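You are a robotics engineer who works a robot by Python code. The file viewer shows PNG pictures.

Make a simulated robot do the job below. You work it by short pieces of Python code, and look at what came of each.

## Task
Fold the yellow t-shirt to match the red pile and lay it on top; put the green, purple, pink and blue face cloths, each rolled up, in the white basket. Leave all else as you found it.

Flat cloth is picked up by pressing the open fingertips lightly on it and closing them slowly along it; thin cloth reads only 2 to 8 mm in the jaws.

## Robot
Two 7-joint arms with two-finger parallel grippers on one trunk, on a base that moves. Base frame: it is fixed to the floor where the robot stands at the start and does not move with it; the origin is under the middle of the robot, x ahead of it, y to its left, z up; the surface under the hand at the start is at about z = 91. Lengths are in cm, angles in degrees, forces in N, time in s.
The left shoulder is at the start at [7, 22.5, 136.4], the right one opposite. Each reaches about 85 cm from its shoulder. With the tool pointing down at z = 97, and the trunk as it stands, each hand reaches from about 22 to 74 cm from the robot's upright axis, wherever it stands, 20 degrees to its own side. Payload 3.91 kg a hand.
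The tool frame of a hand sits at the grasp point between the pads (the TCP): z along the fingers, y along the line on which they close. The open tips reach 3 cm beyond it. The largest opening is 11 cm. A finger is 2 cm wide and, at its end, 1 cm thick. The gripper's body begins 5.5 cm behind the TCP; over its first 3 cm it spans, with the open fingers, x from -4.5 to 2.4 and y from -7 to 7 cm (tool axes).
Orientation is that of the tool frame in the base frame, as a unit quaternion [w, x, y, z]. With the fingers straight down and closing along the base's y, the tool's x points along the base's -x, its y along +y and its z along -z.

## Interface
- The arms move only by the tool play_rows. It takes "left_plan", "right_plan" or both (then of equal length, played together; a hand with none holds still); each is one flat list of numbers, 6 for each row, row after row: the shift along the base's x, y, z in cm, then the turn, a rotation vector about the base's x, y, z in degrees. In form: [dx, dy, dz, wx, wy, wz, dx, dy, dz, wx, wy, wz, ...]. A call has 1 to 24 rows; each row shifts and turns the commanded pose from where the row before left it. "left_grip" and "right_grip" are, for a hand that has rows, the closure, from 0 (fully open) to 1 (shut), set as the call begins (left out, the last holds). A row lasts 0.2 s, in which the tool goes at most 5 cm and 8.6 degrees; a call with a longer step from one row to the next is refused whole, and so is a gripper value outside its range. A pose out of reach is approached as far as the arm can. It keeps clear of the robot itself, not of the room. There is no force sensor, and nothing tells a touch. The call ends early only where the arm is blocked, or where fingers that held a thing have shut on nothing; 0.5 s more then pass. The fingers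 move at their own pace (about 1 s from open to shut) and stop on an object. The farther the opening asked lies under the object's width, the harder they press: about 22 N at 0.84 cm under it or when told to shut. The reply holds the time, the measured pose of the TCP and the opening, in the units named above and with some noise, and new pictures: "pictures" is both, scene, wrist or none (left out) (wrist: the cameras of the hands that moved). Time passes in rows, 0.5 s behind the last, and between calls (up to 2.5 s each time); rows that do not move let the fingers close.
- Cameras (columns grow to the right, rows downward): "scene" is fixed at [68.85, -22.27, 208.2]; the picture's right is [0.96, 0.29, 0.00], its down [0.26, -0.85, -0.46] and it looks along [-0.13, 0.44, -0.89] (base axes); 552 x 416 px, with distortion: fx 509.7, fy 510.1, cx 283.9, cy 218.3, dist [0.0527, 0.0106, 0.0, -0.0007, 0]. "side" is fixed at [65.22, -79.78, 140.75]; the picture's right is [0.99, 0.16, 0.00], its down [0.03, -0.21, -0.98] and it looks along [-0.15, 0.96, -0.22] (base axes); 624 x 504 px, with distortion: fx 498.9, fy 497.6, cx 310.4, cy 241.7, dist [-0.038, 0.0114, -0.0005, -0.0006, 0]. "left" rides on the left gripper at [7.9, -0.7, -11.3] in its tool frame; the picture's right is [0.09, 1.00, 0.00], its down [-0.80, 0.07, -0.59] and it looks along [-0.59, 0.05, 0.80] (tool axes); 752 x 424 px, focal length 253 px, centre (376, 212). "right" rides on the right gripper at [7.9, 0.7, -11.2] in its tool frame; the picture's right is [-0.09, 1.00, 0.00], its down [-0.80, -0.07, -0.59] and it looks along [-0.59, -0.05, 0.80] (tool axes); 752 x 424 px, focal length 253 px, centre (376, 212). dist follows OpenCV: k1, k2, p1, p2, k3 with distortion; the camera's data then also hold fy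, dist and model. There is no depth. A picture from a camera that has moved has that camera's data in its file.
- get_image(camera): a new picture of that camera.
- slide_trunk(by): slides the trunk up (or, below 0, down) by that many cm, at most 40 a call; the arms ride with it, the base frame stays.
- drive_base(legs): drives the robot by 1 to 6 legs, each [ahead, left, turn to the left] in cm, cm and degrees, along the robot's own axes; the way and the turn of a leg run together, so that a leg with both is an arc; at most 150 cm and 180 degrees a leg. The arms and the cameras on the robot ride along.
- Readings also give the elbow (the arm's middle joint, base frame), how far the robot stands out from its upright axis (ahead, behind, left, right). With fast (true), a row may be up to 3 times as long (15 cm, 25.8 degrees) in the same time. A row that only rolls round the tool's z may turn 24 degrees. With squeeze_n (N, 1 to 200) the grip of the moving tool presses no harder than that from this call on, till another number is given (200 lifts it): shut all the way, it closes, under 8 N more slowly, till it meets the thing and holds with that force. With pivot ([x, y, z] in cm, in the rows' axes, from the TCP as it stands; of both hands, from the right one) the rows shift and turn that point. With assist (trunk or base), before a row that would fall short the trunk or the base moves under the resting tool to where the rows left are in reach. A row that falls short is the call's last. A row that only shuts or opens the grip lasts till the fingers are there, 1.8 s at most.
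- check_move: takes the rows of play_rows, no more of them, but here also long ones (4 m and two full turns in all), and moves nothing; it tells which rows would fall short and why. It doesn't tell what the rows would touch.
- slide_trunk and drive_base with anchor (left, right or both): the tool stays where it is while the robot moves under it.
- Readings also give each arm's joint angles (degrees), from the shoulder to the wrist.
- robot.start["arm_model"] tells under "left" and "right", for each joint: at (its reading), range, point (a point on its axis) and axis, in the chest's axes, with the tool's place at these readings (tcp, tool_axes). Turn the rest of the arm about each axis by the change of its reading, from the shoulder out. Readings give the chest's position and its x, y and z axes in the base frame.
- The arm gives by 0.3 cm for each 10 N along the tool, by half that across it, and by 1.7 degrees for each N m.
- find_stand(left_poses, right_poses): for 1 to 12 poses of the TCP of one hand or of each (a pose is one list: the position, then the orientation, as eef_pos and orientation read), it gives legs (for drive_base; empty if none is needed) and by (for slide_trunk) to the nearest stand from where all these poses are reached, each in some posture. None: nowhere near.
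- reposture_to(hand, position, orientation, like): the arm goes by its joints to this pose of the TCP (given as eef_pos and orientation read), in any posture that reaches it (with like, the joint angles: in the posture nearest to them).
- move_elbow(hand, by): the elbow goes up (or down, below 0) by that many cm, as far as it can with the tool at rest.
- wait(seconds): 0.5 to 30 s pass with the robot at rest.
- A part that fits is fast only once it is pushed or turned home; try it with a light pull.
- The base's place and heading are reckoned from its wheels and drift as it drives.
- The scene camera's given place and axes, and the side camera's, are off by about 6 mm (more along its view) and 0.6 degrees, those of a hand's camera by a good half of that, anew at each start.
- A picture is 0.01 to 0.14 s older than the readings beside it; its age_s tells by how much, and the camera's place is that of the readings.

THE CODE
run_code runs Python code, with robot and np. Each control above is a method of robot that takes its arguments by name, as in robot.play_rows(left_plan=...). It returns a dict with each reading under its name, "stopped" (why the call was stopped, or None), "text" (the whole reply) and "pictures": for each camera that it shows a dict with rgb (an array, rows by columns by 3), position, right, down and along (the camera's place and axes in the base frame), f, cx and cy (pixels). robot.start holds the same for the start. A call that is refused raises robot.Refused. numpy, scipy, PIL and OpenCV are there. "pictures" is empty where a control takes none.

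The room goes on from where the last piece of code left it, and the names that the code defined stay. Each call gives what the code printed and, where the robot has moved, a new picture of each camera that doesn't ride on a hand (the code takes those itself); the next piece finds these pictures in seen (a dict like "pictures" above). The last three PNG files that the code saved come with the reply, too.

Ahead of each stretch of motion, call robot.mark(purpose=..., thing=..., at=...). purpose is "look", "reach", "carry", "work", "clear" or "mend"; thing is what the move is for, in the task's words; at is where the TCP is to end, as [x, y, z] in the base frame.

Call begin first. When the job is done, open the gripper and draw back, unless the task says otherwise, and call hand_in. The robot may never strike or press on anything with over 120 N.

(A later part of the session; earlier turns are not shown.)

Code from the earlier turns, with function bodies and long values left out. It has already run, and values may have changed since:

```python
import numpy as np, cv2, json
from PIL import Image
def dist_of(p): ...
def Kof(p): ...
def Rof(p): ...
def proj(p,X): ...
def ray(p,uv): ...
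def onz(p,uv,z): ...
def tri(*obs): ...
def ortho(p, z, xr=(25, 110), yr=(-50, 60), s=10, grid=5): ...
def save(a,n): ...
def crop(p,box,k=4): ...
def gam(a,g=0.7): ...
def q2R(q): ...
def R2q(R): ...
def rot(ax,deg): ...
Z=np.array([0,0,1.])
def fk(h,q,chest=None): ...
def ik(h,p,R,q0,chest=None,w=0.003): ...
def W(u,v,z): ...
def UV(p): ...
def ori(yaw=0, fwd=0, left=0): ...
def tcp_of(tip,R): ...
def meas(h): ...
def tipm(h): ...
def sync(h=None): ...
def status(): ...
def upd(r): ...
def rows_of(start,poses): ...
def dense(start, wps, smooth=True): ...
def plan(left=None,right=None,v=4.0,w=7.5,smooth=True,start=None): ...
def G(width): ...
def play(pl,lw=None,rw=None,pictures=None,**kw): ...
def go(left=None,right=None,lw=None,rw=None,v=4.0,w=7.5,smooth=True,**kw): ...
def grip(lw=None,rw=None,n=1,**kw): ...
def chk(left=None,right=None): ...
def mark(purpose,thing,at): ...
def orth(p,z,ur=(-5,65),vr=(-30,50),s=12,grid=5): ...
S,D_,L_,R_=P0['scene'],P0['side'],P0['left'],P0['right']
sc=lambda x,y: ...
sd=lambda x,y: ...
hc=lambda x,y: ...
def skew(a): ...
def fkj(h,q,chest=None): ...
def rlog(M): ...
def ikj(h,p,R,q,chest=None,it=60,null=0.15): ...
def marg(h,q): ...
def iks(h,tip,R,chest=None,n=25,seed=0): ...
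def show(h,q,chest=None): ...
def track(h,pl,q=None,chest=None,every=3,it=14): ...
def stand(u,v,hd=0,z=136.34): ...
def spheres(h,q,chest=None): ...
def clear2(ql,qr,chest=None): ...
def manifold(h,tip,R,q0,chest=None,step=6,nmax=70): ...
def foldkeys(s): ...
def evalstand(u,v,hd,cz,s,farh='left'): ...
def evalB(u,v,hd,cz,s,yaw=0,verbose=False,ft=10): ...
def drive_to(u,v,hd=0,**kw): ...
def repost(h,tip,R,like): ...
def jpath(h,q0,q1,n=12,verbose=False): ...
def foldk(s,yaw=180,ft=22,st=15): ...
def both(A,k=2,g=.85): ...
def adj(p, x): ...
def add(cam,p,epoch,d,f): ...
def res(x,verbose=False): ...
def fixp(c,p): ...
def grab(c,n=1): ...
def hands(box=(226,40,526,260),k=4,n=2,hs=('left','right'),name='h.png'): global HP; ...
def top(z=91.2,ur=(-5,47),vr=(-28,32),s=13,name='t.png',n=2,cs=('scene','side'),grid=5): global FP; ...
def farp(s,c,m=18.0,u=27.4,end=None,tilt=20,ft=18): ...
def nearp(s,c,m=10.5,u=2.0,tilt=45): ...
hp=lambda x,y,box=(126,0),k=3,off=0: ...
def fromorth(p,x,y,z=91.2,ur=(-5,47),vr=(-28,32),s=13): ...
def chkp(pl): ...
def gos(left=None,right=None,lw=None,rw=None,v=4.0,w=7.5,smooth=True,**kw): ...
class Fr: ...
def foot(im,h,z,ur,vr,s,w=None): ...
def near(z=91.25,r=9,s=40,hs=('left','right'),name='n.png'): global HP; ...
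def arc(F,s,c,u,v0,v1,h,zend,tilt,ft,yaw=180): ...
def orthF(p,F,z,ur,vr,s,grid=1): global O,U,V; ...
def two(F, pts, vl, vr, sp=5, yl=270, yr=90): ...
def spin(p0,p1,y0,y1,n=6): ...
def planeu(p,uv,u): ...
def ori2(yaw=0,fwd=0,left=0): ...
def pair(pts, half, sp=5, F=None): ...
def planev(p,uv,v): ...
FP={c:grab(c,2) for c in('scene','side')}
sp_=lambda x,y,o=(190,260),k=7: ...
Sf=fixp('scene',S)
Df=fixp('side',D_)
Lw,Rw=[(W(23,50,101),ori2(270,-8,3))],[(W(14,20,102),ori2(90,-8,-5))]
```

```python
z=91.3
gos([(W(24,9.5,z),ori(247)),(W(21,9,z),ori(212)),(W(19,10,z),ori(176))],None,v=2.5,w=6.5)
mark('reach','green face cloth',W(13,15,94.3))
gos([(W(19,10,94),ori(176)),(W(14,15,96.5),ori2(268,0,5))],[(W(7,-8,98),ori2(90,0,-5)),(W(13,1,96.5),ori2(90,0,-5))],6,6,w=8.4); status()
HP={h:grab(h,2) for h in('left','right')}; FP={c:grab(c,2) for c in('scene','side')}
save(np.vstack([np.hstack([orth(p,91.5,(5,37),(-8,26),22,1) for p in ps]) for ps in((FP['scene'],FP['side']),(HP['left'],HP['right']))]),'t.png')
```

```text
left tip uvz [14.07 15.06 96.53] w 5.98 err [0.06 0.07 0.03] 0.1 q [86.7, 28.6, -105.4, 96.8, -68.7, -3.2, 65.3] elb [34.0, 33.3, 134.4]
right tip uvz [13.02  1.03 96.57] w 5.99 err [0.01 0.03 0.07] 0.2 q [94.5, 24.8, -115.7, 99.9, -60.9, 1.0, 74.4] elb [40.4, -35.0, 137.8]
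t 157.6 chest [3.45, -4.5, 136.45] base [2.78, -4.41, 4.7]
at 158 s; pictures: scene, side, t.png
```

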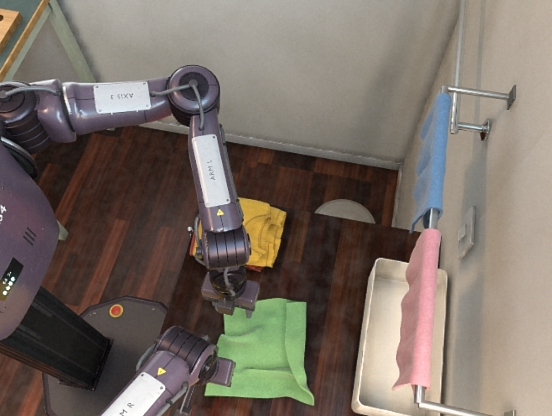

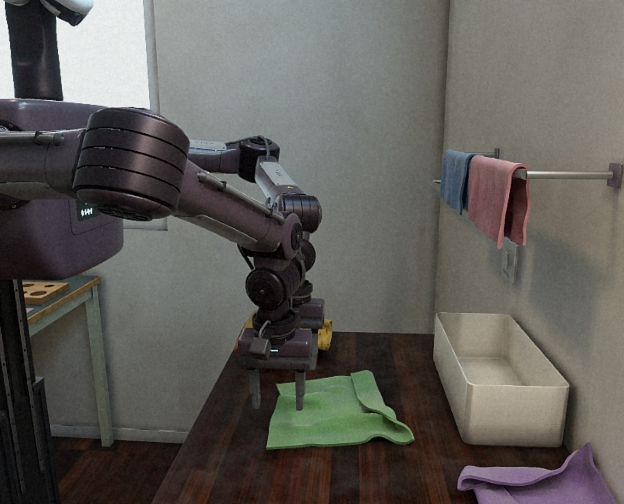

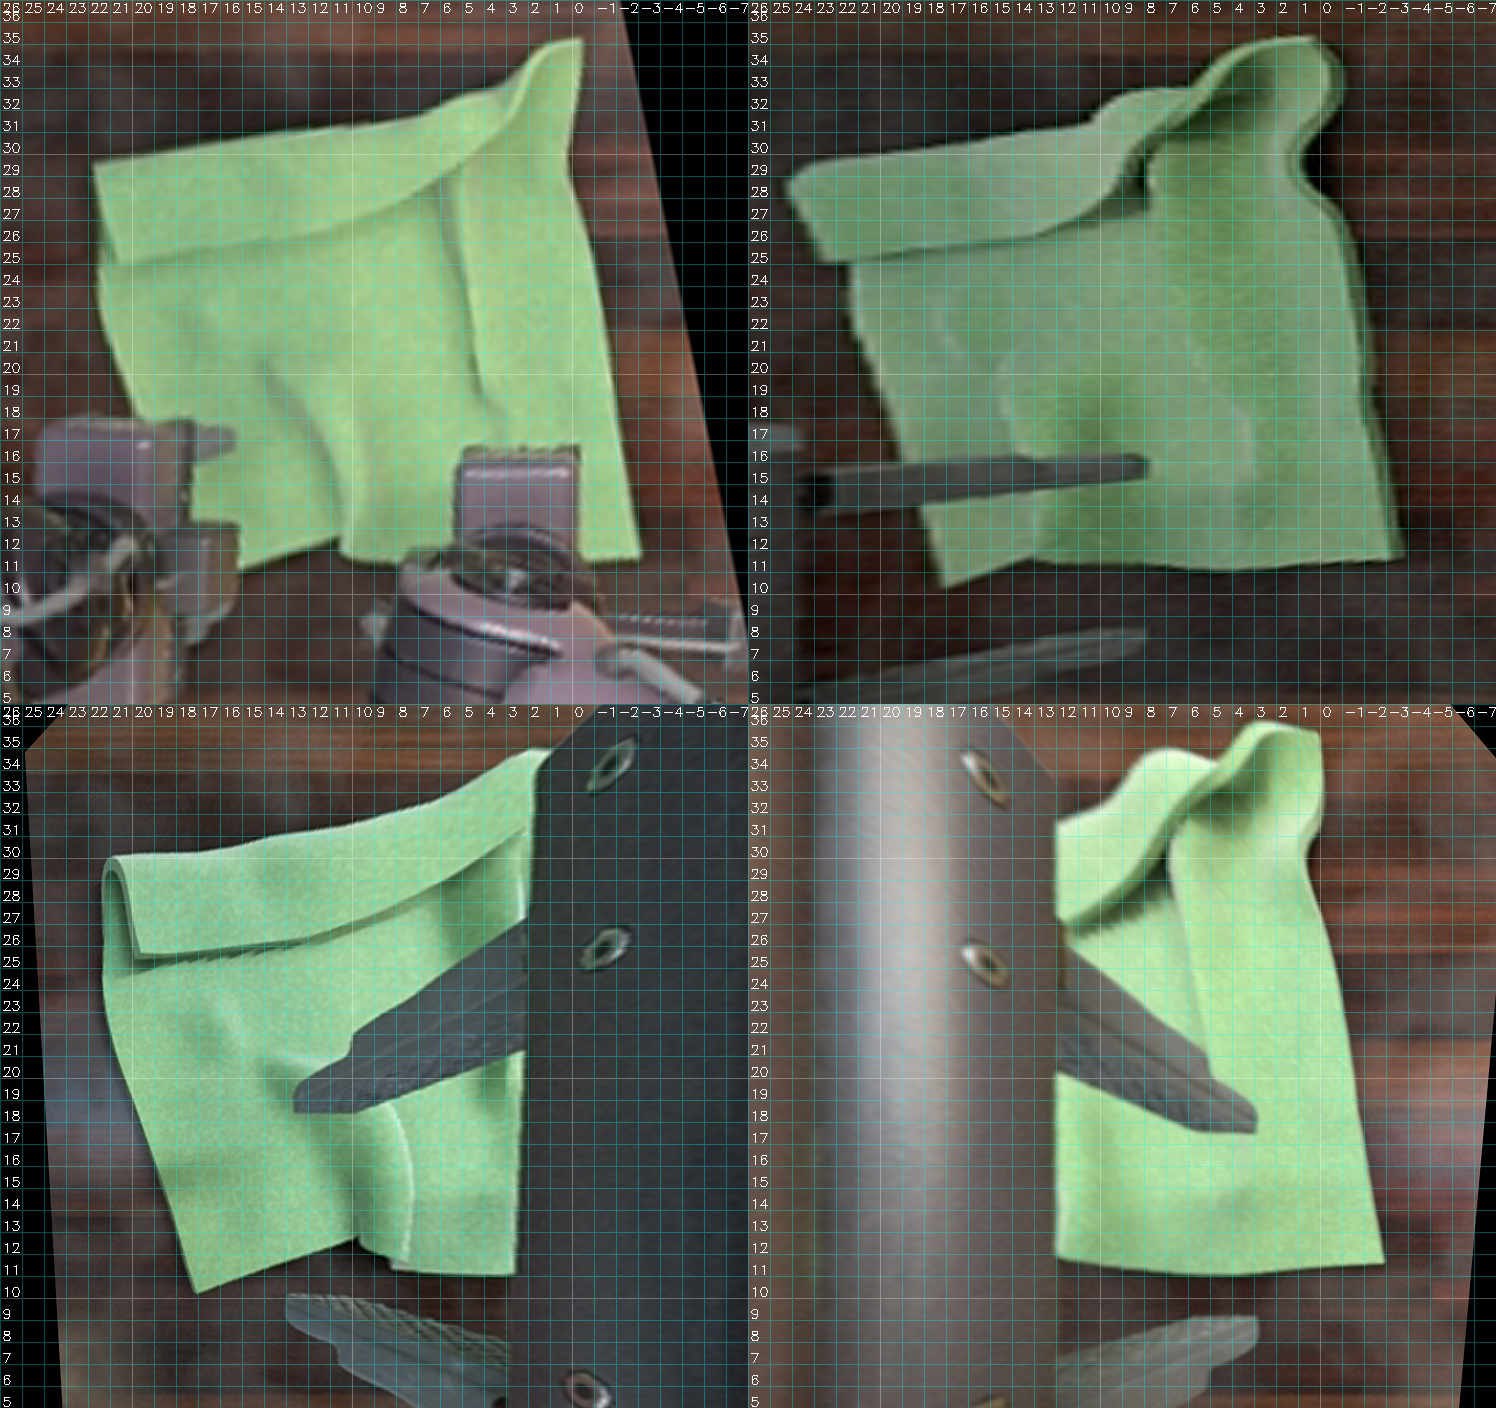

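```python
def hp_(u,v,z,h,yaw=0,f=0,sp=5):
    return (W(u,v,z),rot(Z,yaw+1e-9)@ori2(270 if h=='left' else 90,f,sp if h=='left' else -sp))
Lw=[hp_(14.1,14.0,93.5,'left',14,-3.2),hp_(14.1,14.0,91.28,'left',14,-3.2)]
Rw=[hp_(13.8,1.8,93.5,'right',1,-3.2),hp_(13.8,1.8,91.28,'right',1,-3.2)]
gos(Lw,Rw,5.5,5.5,v=1.5); status()
mark('work','green face cloth',W(13.8,16,94.3))
gos([hp_(13.7,16.0,91.28,'left',0,-3.2)],[hp_(13.8,0.5,91.28,'right',0,-3.2)],v=1,w=4); status()
HP={h:grab(h,2) for h in('left','right')}; FP={c:grab(c,2) for c in('scene','side')}
save(np.vstack([np.hstack([orth(p,91.5,(5,37),(-8,26),22,1) for p in ps]) for ps in((FP['scene'],FP['side']),(HP['left'],HP['right']))]),'t.png')
save(np.vstack([gam(crop(HP[h],(226,40,526,260),4),.85) for h in HP]),'h.png')
```

```text
left tip uvz [14.17 13.99 91.55] w 5.44 err [0.06 0.   0.27] 0.2 q [80.5, 25.8, -107.4, 93.8, -63.3, -12.6, 80.0] elb [34.3, 32.0, 131.4]
right tip uvz [13.8   1.87 91.37] w 5.51 err [0.   0.06 0.09] 0.2 q [88.6, 21.3, -118.8, 94.3, -54.9, -4.9, 70.9] elb [40.9, -33.3, 134.9]
t 159.1 chest [3.35, -4.52, 136.53] base [2.78, -4.41, 4.7]
left tip uvz [13.81 15.85 91.54] w 5.45 err [ 0.12 -0.11  0.26] 0.6 q [82.1, 29.6, -109.5, 95.8, -60.8, -9.8, 64.3] elb [33.4, 33.7, 132.1]
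right tip uvz [13.8   0.57 91.32] w 5.51 err [-0.    0.06  0.04] 0.3 q [88.7, 23.6, -119.1, 95.5, -54.6, -5.3, 70.6] elb [40.6, -34.5, 134.9]
t 160.6 chest [3.37, -4.55, 136.51] base [2.78, -4.42, 4.7]
at 161 s; pictures: scene, side, t.png, h.png
```

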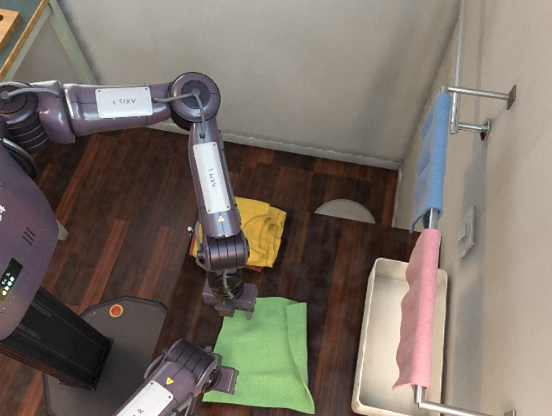

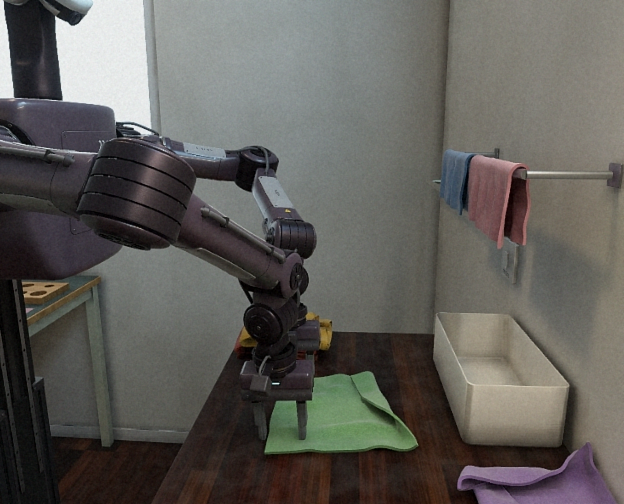

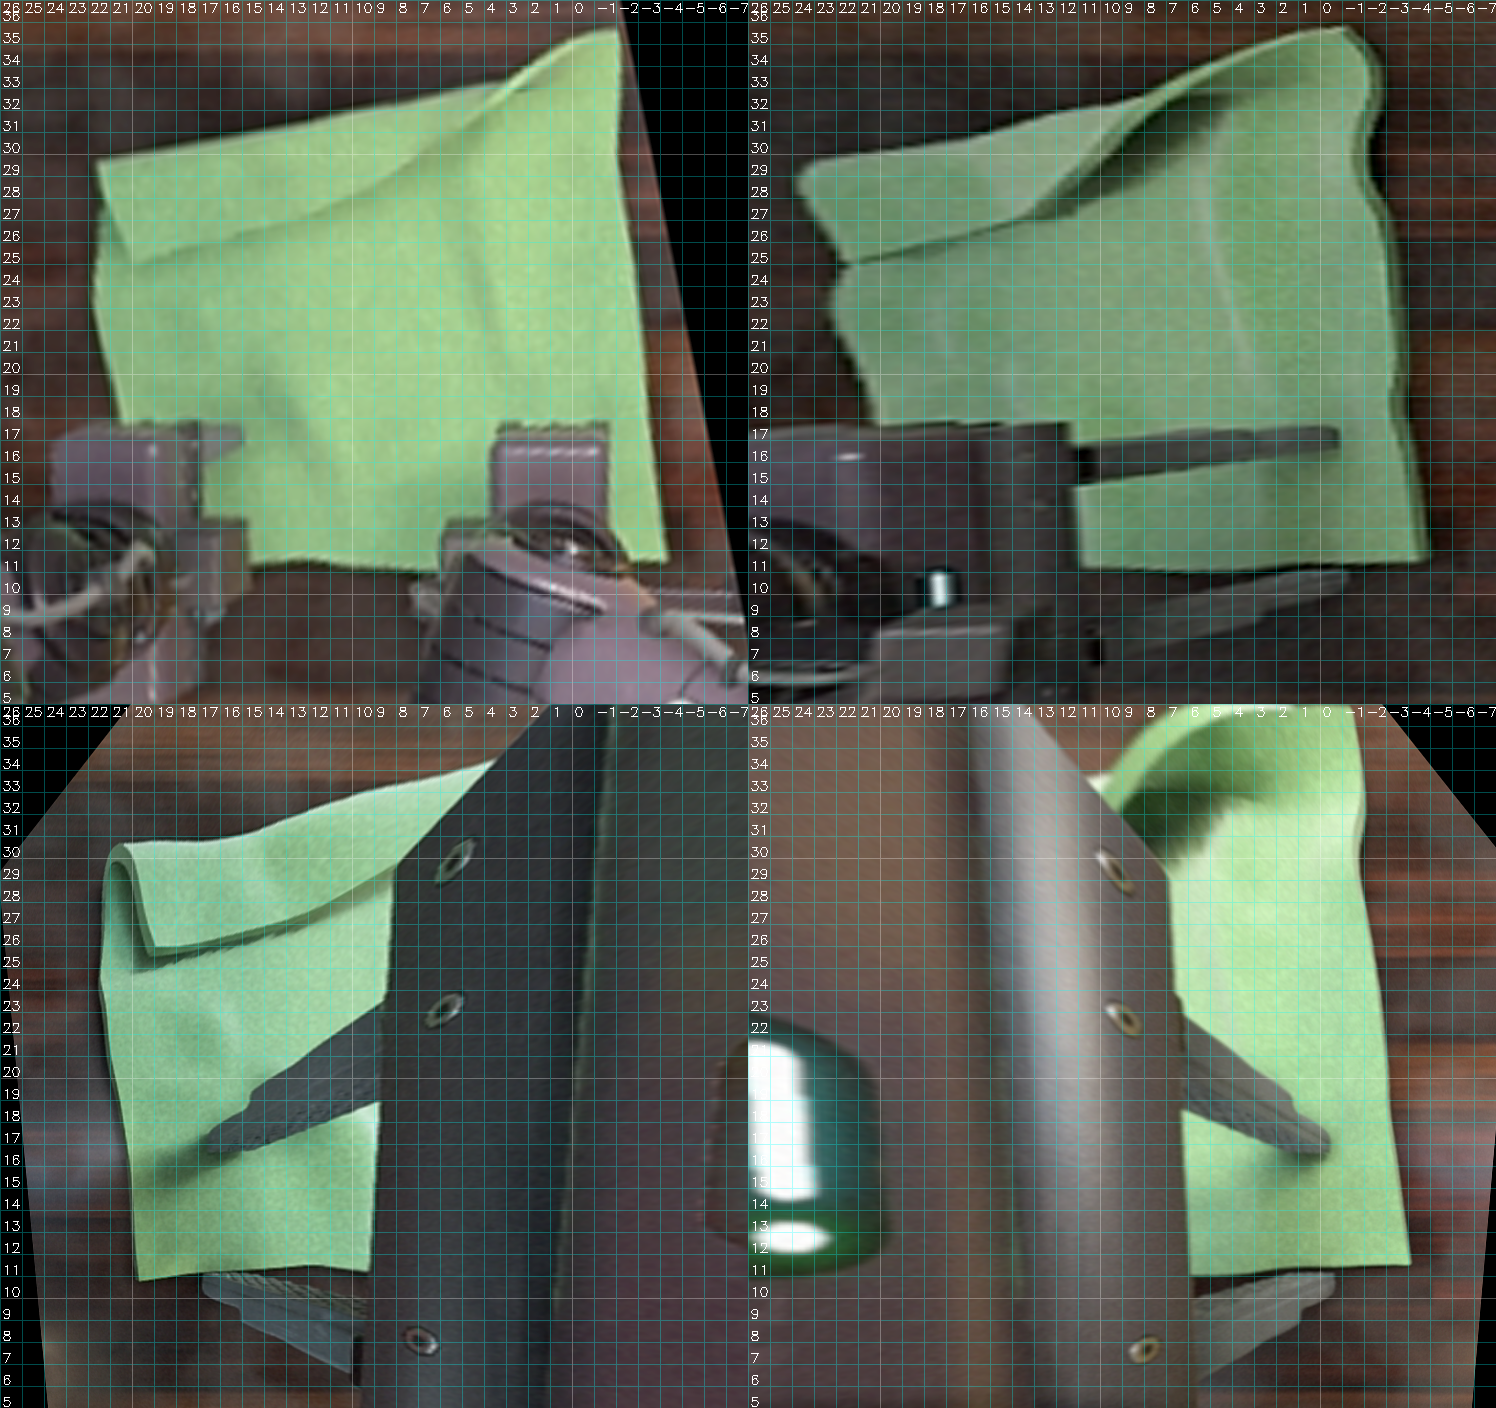

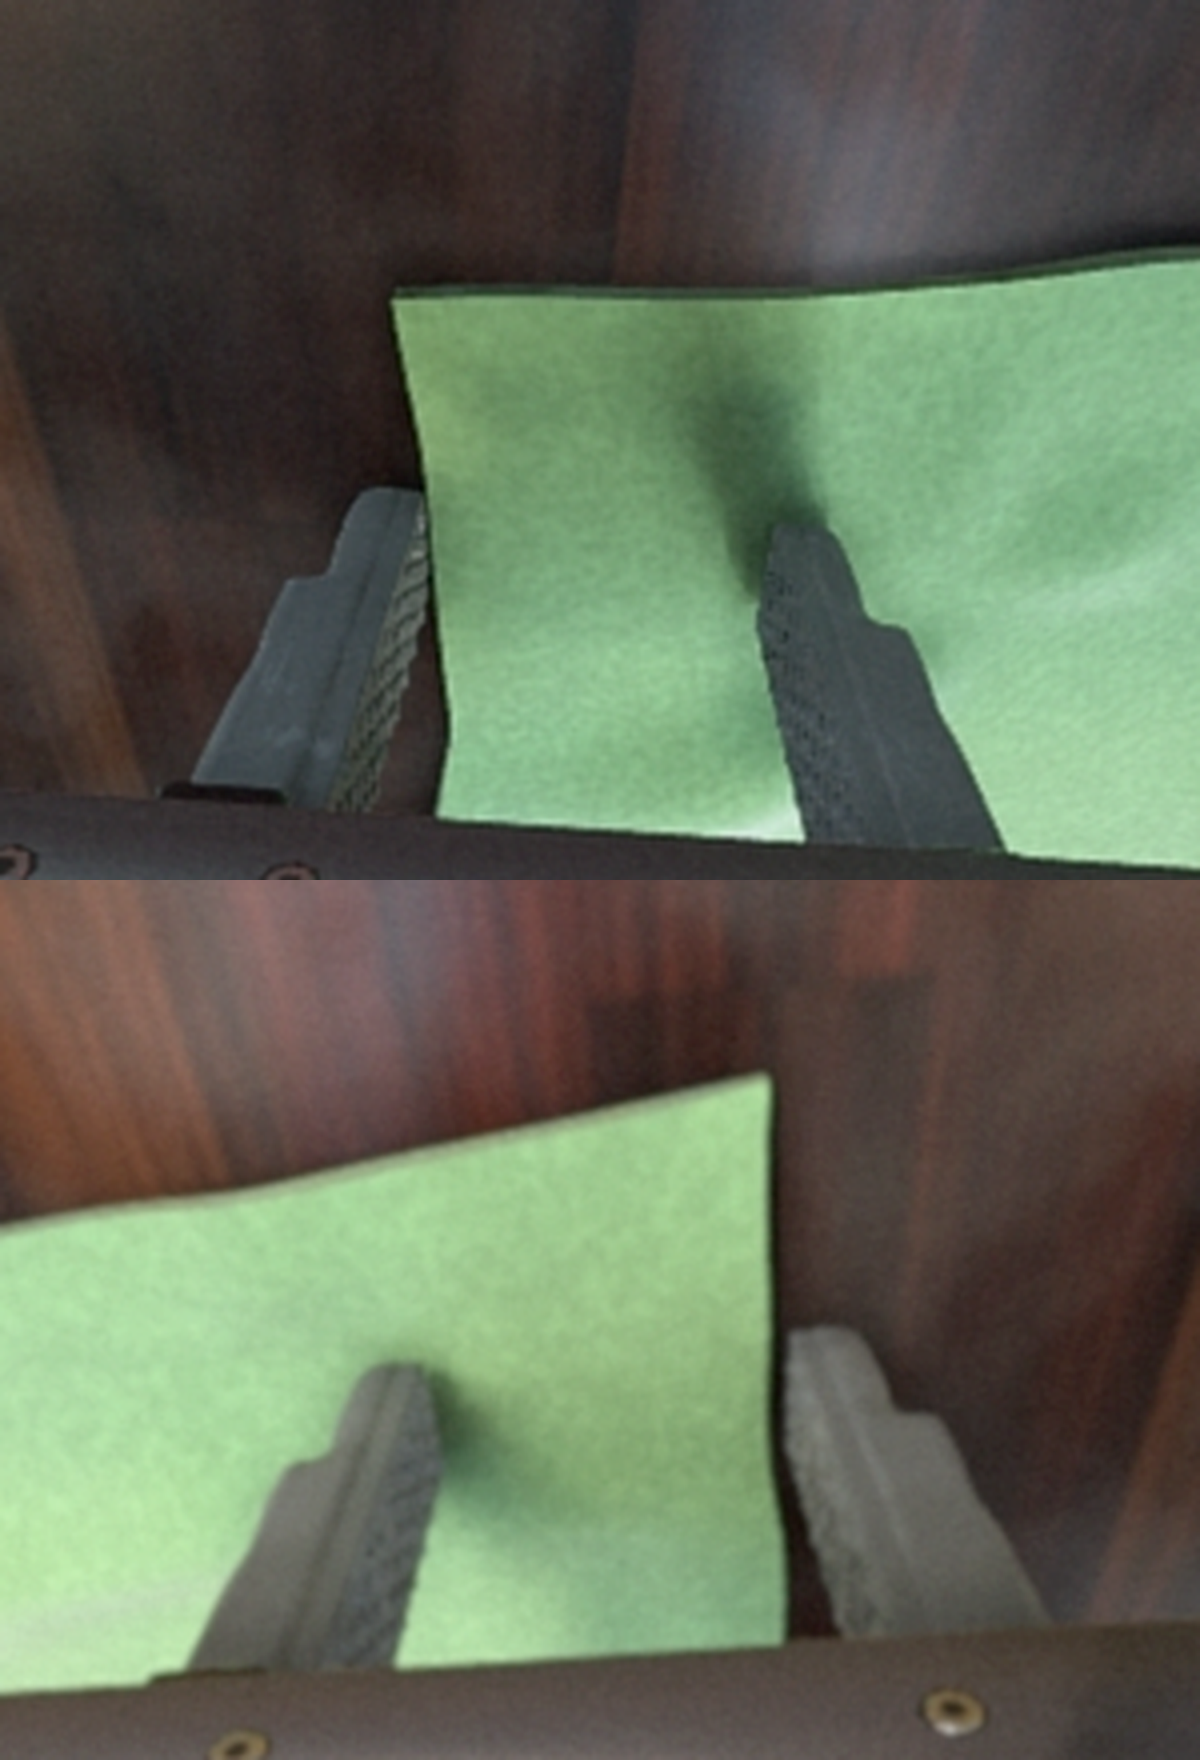

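```python
go([hp_(13.7,16.0,91.3,'left',0,-3.2)],[hp_(13.8,0.5,91.18,'right',0,-3.2)])
grip(0,0,squeeze_n=6); status(); _=hands()
FP={c:grab(c,2) for c in('scene','side')}
save(np.vstack([gam(crop(FP['side'],(240,360,440,470),6),.8),gam(crop(FP['scene'],(160,290,360,416),6),.8)]),'a.png')
```

```text
left tip uvz [13.81 15.98 91.46] w 0.77 err [ 0.09 -0.    0.16] 0.3 q [82.0, 29.6, -109.5, 96.0, -61.0, -10.5, 64.2] elb [33.4, 33.7, 132.1]
right tip uvz [13.78  0.52 91.35] w 0.65 err [-0.04  0.01  0.17] 0.5 q [89.5, 23.4, -120.1, 96.0, -53.8, -5.4, 71.1] elb [40.6, -34.4, 135.3]
t 164.9 chest [3.36, -4.51, 136.5] base [2.78, -4.41, 4.7]
at 165 s; pictures: scene, side, h.png, a.png
```

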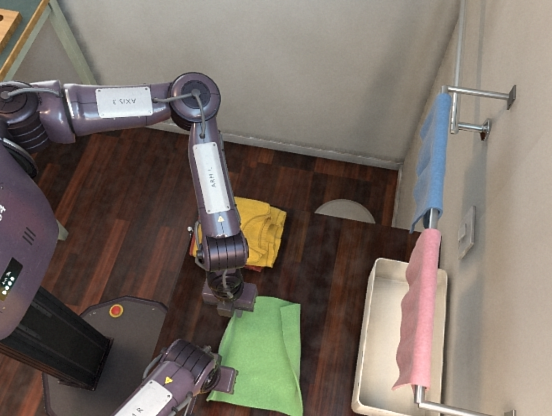

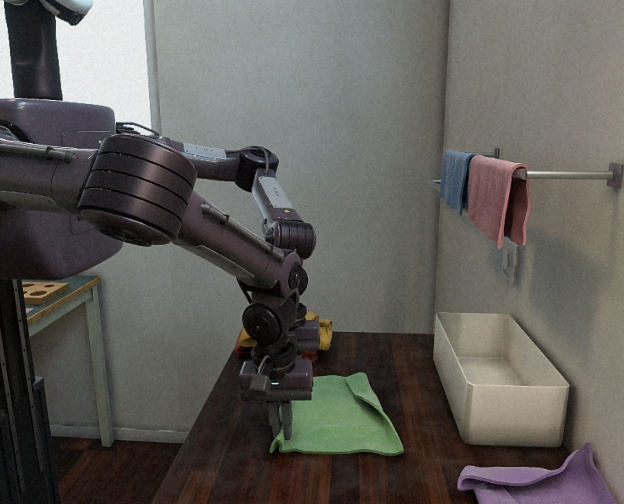

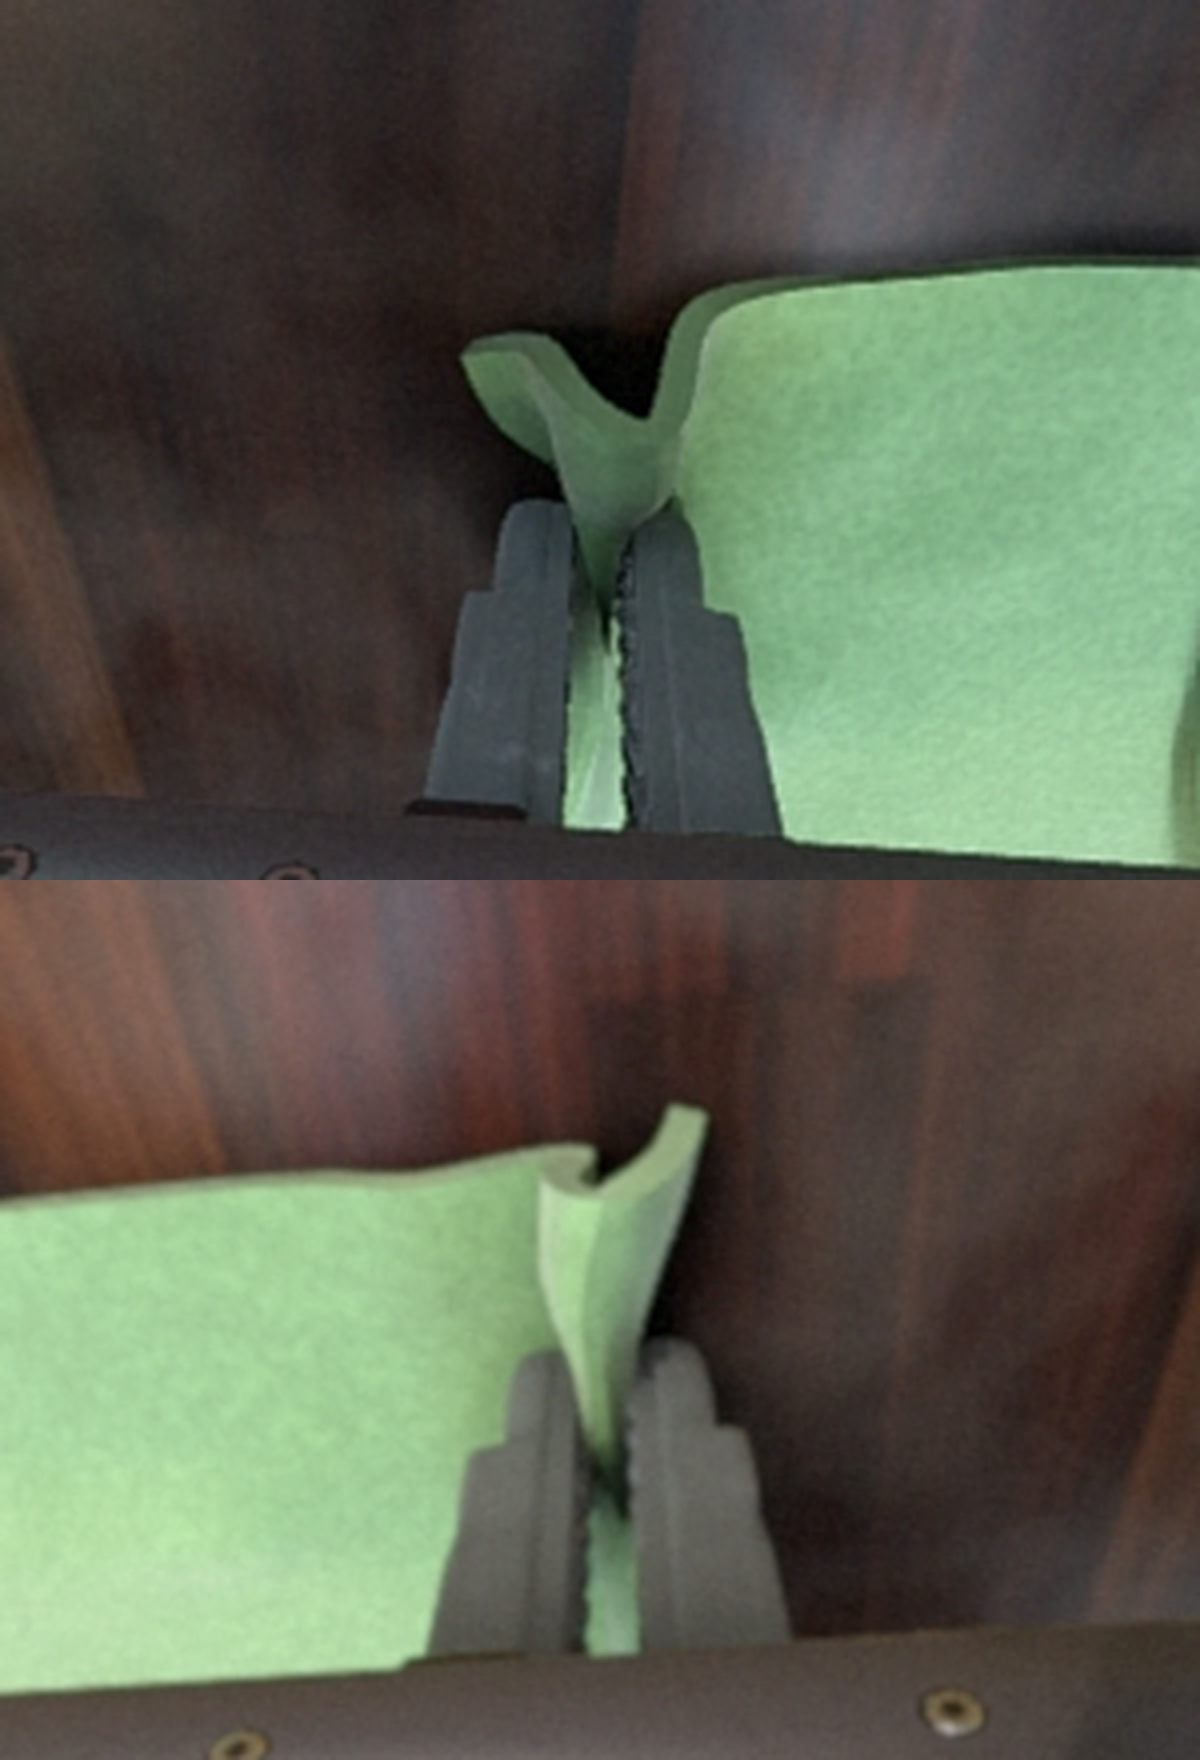

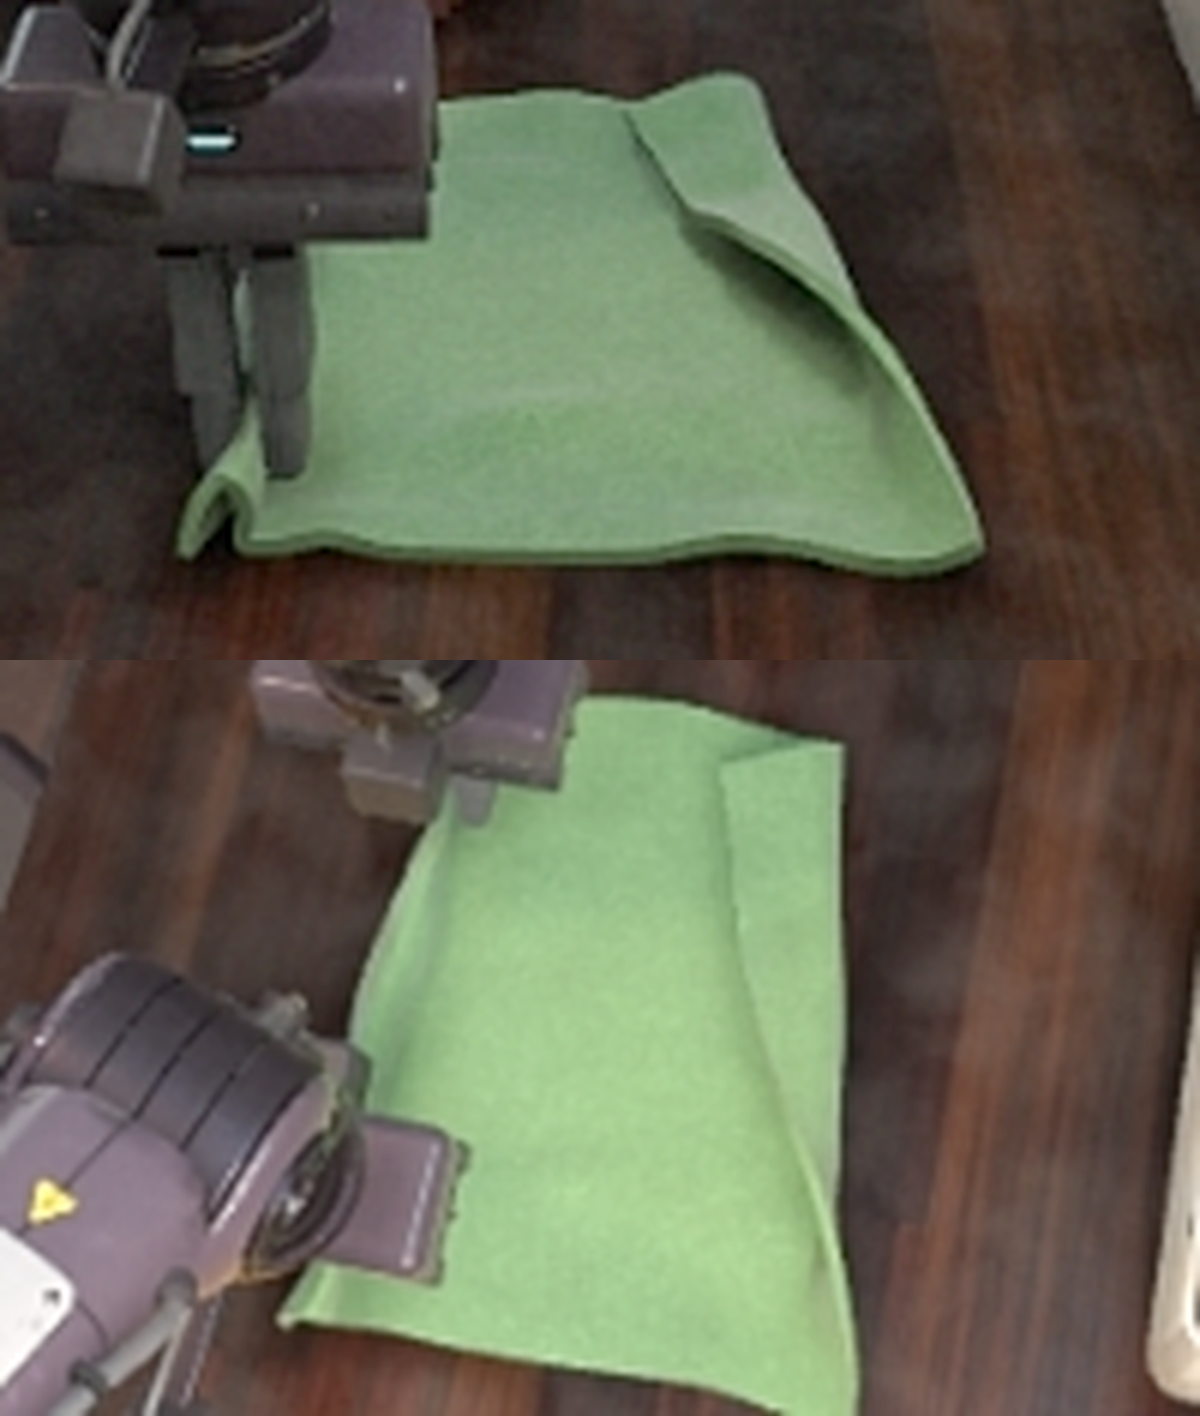

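```python
def pr(pts,half,sp=5): return pair(pts,half,sp)
HALF=7.75; VC=8.25
Lw,Rw=pr([(14,VC,95,-5),(15,VC,103,-10),(15.5,VC,112,-15)],HALF)
mark('work','green face cloth',W(33,VC+HALF,95.5))
gos(Lw,Rw,v=3); status(); _=hands(box=(126,0,626,260),k=3,n=1)
FP={c:grab(c,1) for c in('scene','side')}
save(np.hstack([gam(crop(FP['side'],(230,270,380,470),5),.8),gam(crop(FP['scene'],(160,216,310,416),5),.8)]),'a.png')
```

```text
left tip uvz [ 15.63  16.04 112.07] w 0.74 err [0.13 0.04 0.07] 0.3 q [110.3, 35.2, -104.8, 115.6, -72.7, -0.3, 79.4] elb [30.8, 36.1, 144.9]
right tip uvz [ 15.49   0.55 112.03] w 0.61 err [-0.    0.06  0.03] 0.3 q [112.8, 31.3, -107.5, 115.0, -70.2, 1.0, 83.1] elb [37.5, -38.3, 146.2]
t 167.0 chest [3.38, -4.51, 136.42] base [2.78, -4.42, 4.7]
at 170 s; pictures: scene, side, h.png, a.png
```

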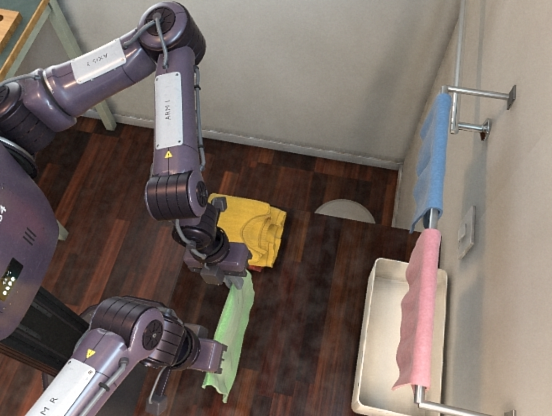

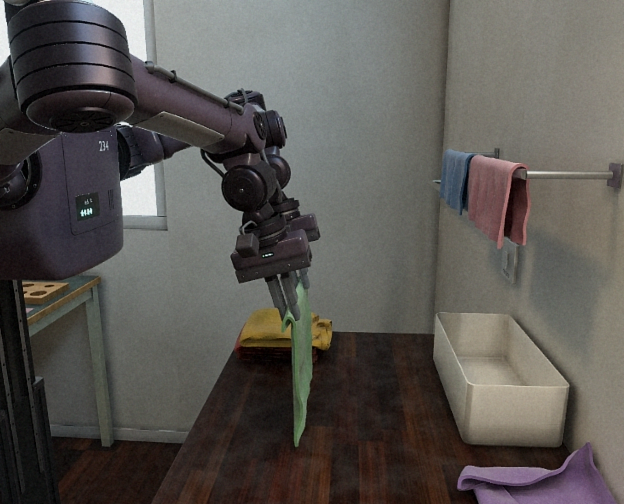

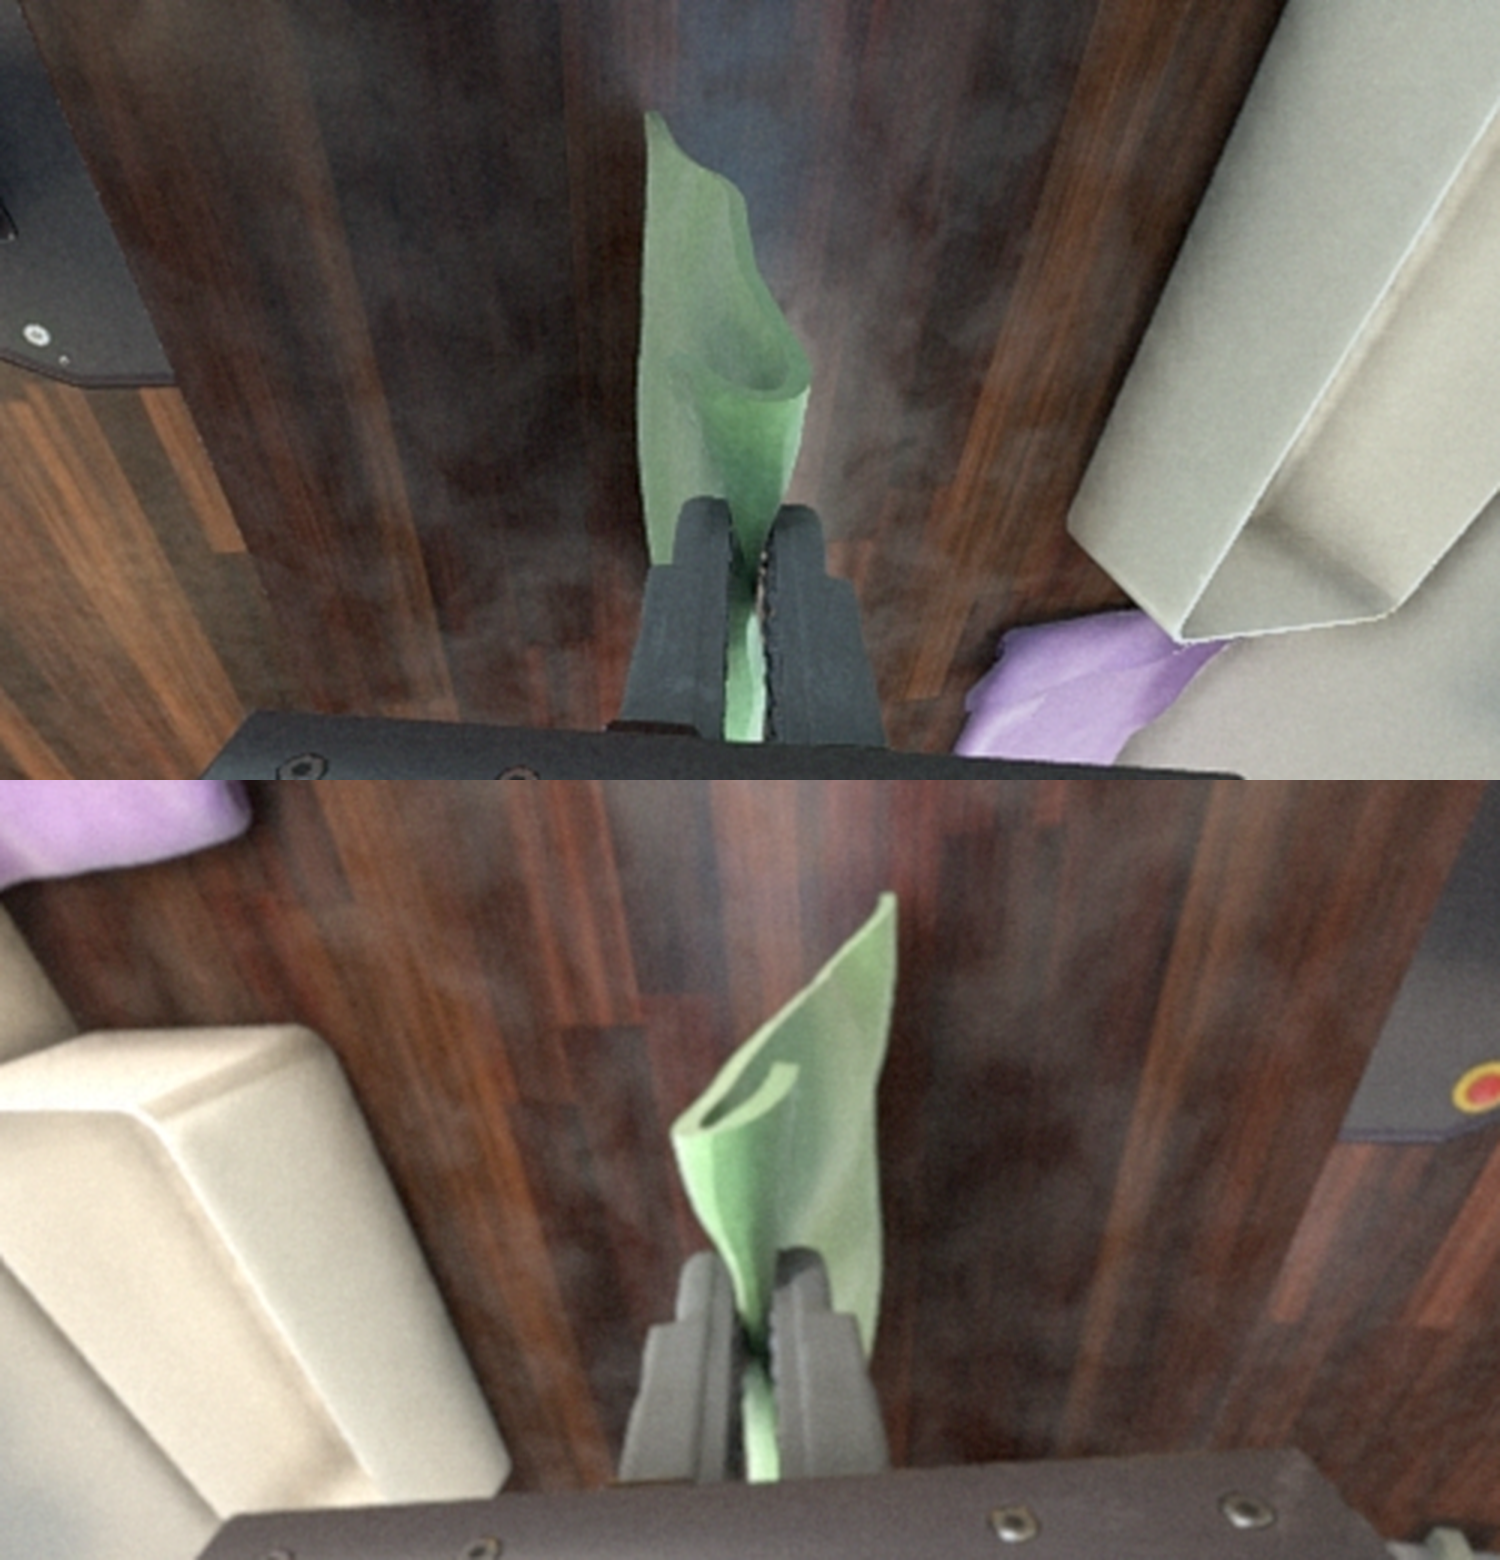

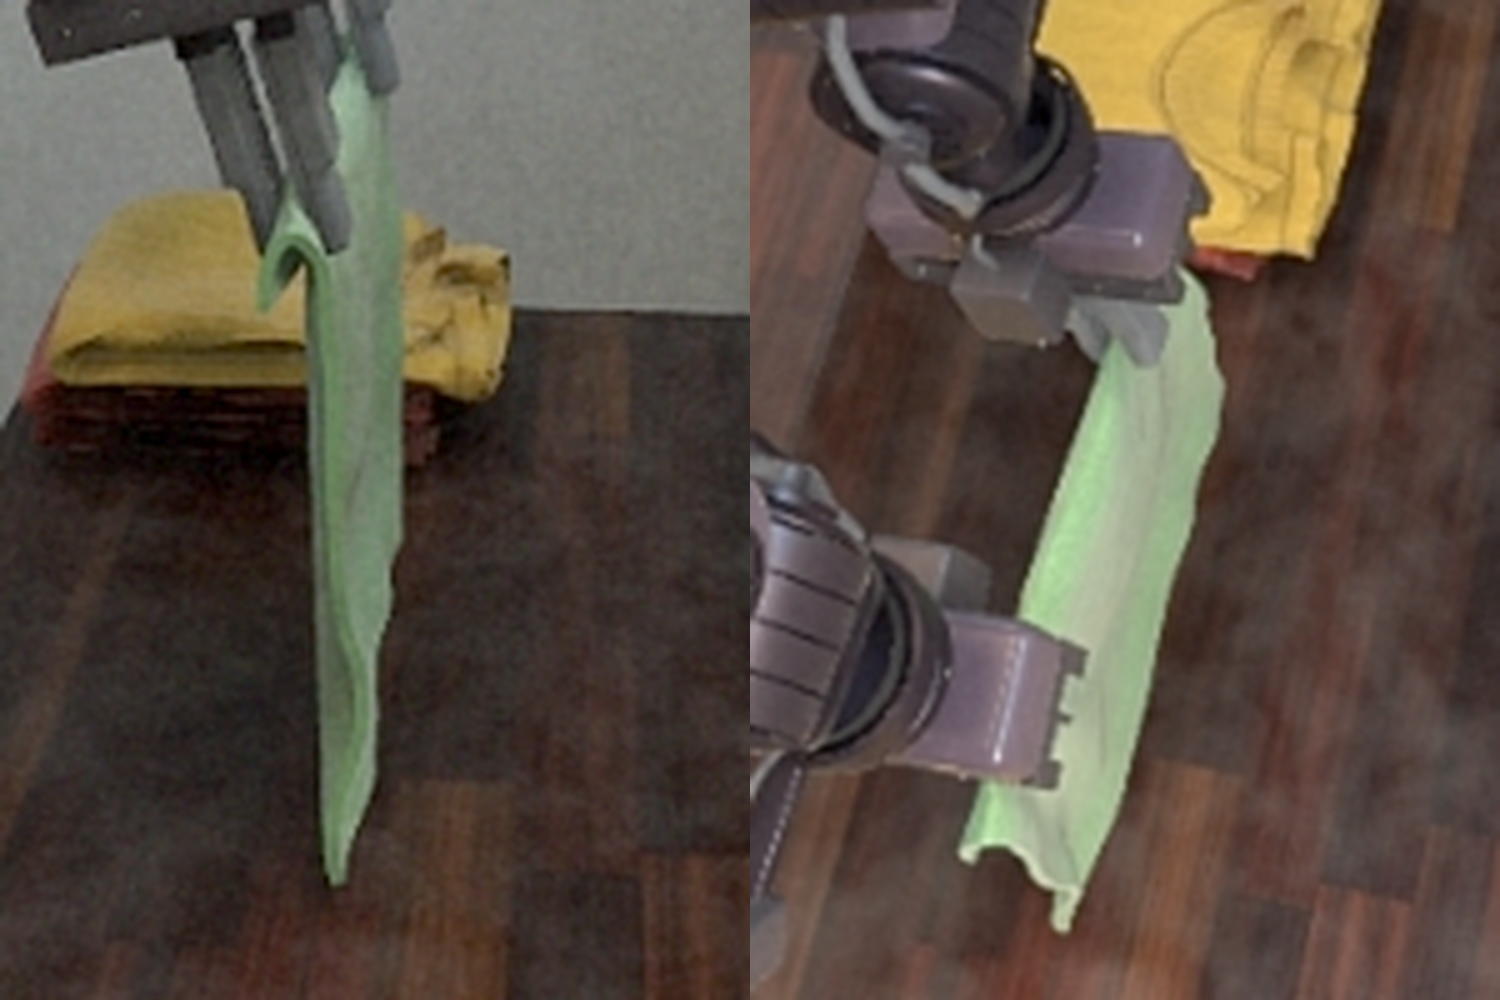

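```python
import time, inspect
status()
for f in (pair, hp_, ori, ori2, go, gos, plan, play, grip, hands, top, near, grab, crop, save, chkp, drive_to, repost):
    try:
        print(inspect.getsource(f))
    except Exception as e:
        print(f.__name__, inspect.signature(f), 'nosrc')
```

```text
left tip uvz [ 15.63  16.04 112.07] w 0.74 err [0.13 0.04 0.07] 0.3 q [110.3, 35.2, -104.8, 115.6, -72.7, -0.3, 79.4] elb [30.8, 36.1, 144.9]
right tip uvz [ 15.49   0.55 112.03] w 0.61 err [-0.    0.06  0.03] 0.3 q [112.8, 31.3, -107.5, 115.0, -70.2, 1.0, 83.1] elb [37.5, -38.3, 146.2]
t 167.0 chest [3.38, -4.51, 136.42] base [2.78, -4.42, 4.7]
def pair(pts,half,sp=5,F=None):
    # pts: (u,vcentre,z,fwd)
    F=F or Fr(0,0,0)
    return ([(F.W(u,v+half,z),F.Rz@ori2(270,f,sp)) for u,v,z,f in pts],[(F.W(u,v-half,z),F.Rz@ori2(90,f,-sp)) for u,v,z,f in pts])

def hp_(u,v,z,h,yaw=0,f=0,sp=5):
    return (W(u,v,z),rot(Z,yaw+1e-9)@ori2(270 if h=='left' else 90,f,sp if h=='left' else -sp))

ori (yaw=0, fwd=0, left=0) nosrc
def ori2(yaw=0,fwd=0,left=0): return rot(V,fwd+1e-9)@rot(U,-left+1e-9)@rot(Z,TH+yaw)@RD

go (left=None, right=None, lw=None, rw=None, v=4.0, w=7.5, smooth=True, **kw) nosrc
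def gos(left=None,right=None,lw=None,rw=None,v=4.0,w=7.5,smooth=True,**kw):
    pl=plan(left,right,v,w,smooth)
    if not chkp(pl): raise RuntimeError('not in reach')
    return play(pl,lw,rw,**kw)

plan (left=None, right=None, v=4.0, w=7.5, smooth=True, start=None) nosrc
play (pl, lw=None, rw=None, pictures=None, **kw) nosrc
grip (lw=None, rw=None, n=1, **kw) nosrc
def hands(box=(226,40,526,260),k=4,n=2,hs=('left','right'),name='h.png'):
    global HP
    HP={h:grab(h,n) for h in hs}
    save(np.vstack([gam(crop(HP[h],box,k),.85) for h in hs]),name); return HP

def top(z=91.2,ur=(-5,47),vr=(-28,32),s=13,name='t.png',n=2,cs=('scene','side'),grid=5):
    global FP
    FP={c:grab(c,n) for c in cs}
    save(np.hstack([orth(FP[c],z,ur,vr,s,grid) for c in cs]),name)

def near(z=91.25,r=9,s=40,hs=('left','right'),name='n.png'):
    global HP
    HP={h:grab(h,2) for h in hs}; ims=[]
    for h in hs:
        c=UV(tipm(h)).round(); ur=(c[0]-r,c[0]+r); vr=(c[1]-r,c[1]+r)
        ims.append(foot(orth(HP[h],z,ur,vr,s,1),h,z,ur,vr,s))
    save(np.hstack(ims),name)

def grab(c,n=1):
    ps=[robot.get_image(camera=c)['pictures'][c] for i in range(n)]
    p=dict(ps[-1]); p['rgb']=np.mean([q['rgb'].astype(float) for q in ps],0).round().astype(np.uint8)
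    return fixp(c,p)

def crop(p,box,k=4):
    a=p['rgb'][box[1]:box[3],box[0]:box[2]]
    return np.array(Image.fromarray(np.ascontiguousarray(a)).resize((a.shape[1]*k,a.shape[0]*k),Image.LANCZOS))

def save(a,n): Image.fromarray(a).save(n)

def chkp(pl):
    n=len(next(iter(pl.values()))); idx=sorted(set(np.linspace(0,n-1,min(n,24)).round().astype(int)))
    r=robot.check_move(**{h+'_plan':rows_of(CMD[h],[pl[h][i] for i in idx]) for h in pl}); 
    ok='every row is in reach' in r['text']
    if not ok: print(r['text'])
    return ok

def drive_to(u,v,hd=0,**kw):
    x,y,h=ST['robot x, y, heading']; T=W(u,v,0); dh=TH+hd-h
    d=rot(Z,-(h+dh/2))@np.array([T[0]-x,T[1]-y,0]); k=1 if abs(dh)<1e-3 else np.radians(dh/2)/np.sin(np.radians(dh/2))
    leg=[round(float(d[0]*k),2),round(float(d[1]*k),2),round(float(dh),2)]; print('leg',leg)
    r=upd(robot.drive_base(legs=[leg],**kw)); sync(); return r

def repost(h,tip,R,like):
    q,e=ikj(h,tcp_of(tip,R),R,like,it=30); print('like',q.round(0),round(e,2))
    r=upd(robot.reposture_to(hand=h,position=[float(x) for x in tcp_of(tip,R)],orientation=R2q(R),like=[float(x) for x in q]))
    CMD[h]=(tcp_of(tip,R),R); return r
at 170 s; pictures: none, as the robot has not moved
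```

```python
FP={c:grab(c,2) for c in ('scene','side')}
a=np.array(Image.fromarray(FP['scene']['rgb']).resize((552*2,416*2),Image.LANCZOS))
b=np.array(Image.fromarray(FP['side']['rgb']).resize((624*2,504*2),Image.LANCZOS))
save(a,'a.png'); save(b,'b.png')
hands(box=(76,0,676,424),k=1)
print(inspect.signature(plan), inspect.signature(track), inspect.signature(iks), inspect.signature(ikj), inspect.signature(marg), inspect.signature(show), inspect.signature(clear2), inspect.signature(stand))
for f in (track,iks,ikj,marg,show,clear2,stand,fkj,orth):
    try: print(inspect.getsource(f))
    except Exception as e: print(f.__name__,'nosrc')
```

```text
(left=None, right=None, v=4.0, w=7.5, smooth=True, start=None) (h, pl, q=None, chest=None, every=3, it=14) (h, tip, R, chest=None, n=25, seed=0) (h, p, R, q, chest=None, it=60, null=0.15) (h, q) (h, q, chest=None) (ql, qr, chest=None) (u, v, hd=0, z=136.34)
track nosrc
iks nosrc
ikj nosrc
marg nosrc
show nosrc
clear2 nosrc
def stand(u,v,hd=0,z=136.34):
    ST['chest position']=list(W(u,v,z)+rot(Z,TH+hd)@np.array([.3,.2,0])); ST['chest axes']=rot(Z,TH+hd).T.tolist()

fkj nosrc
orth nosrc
at 171 s; pictures: a.png, b.png, h.png
```

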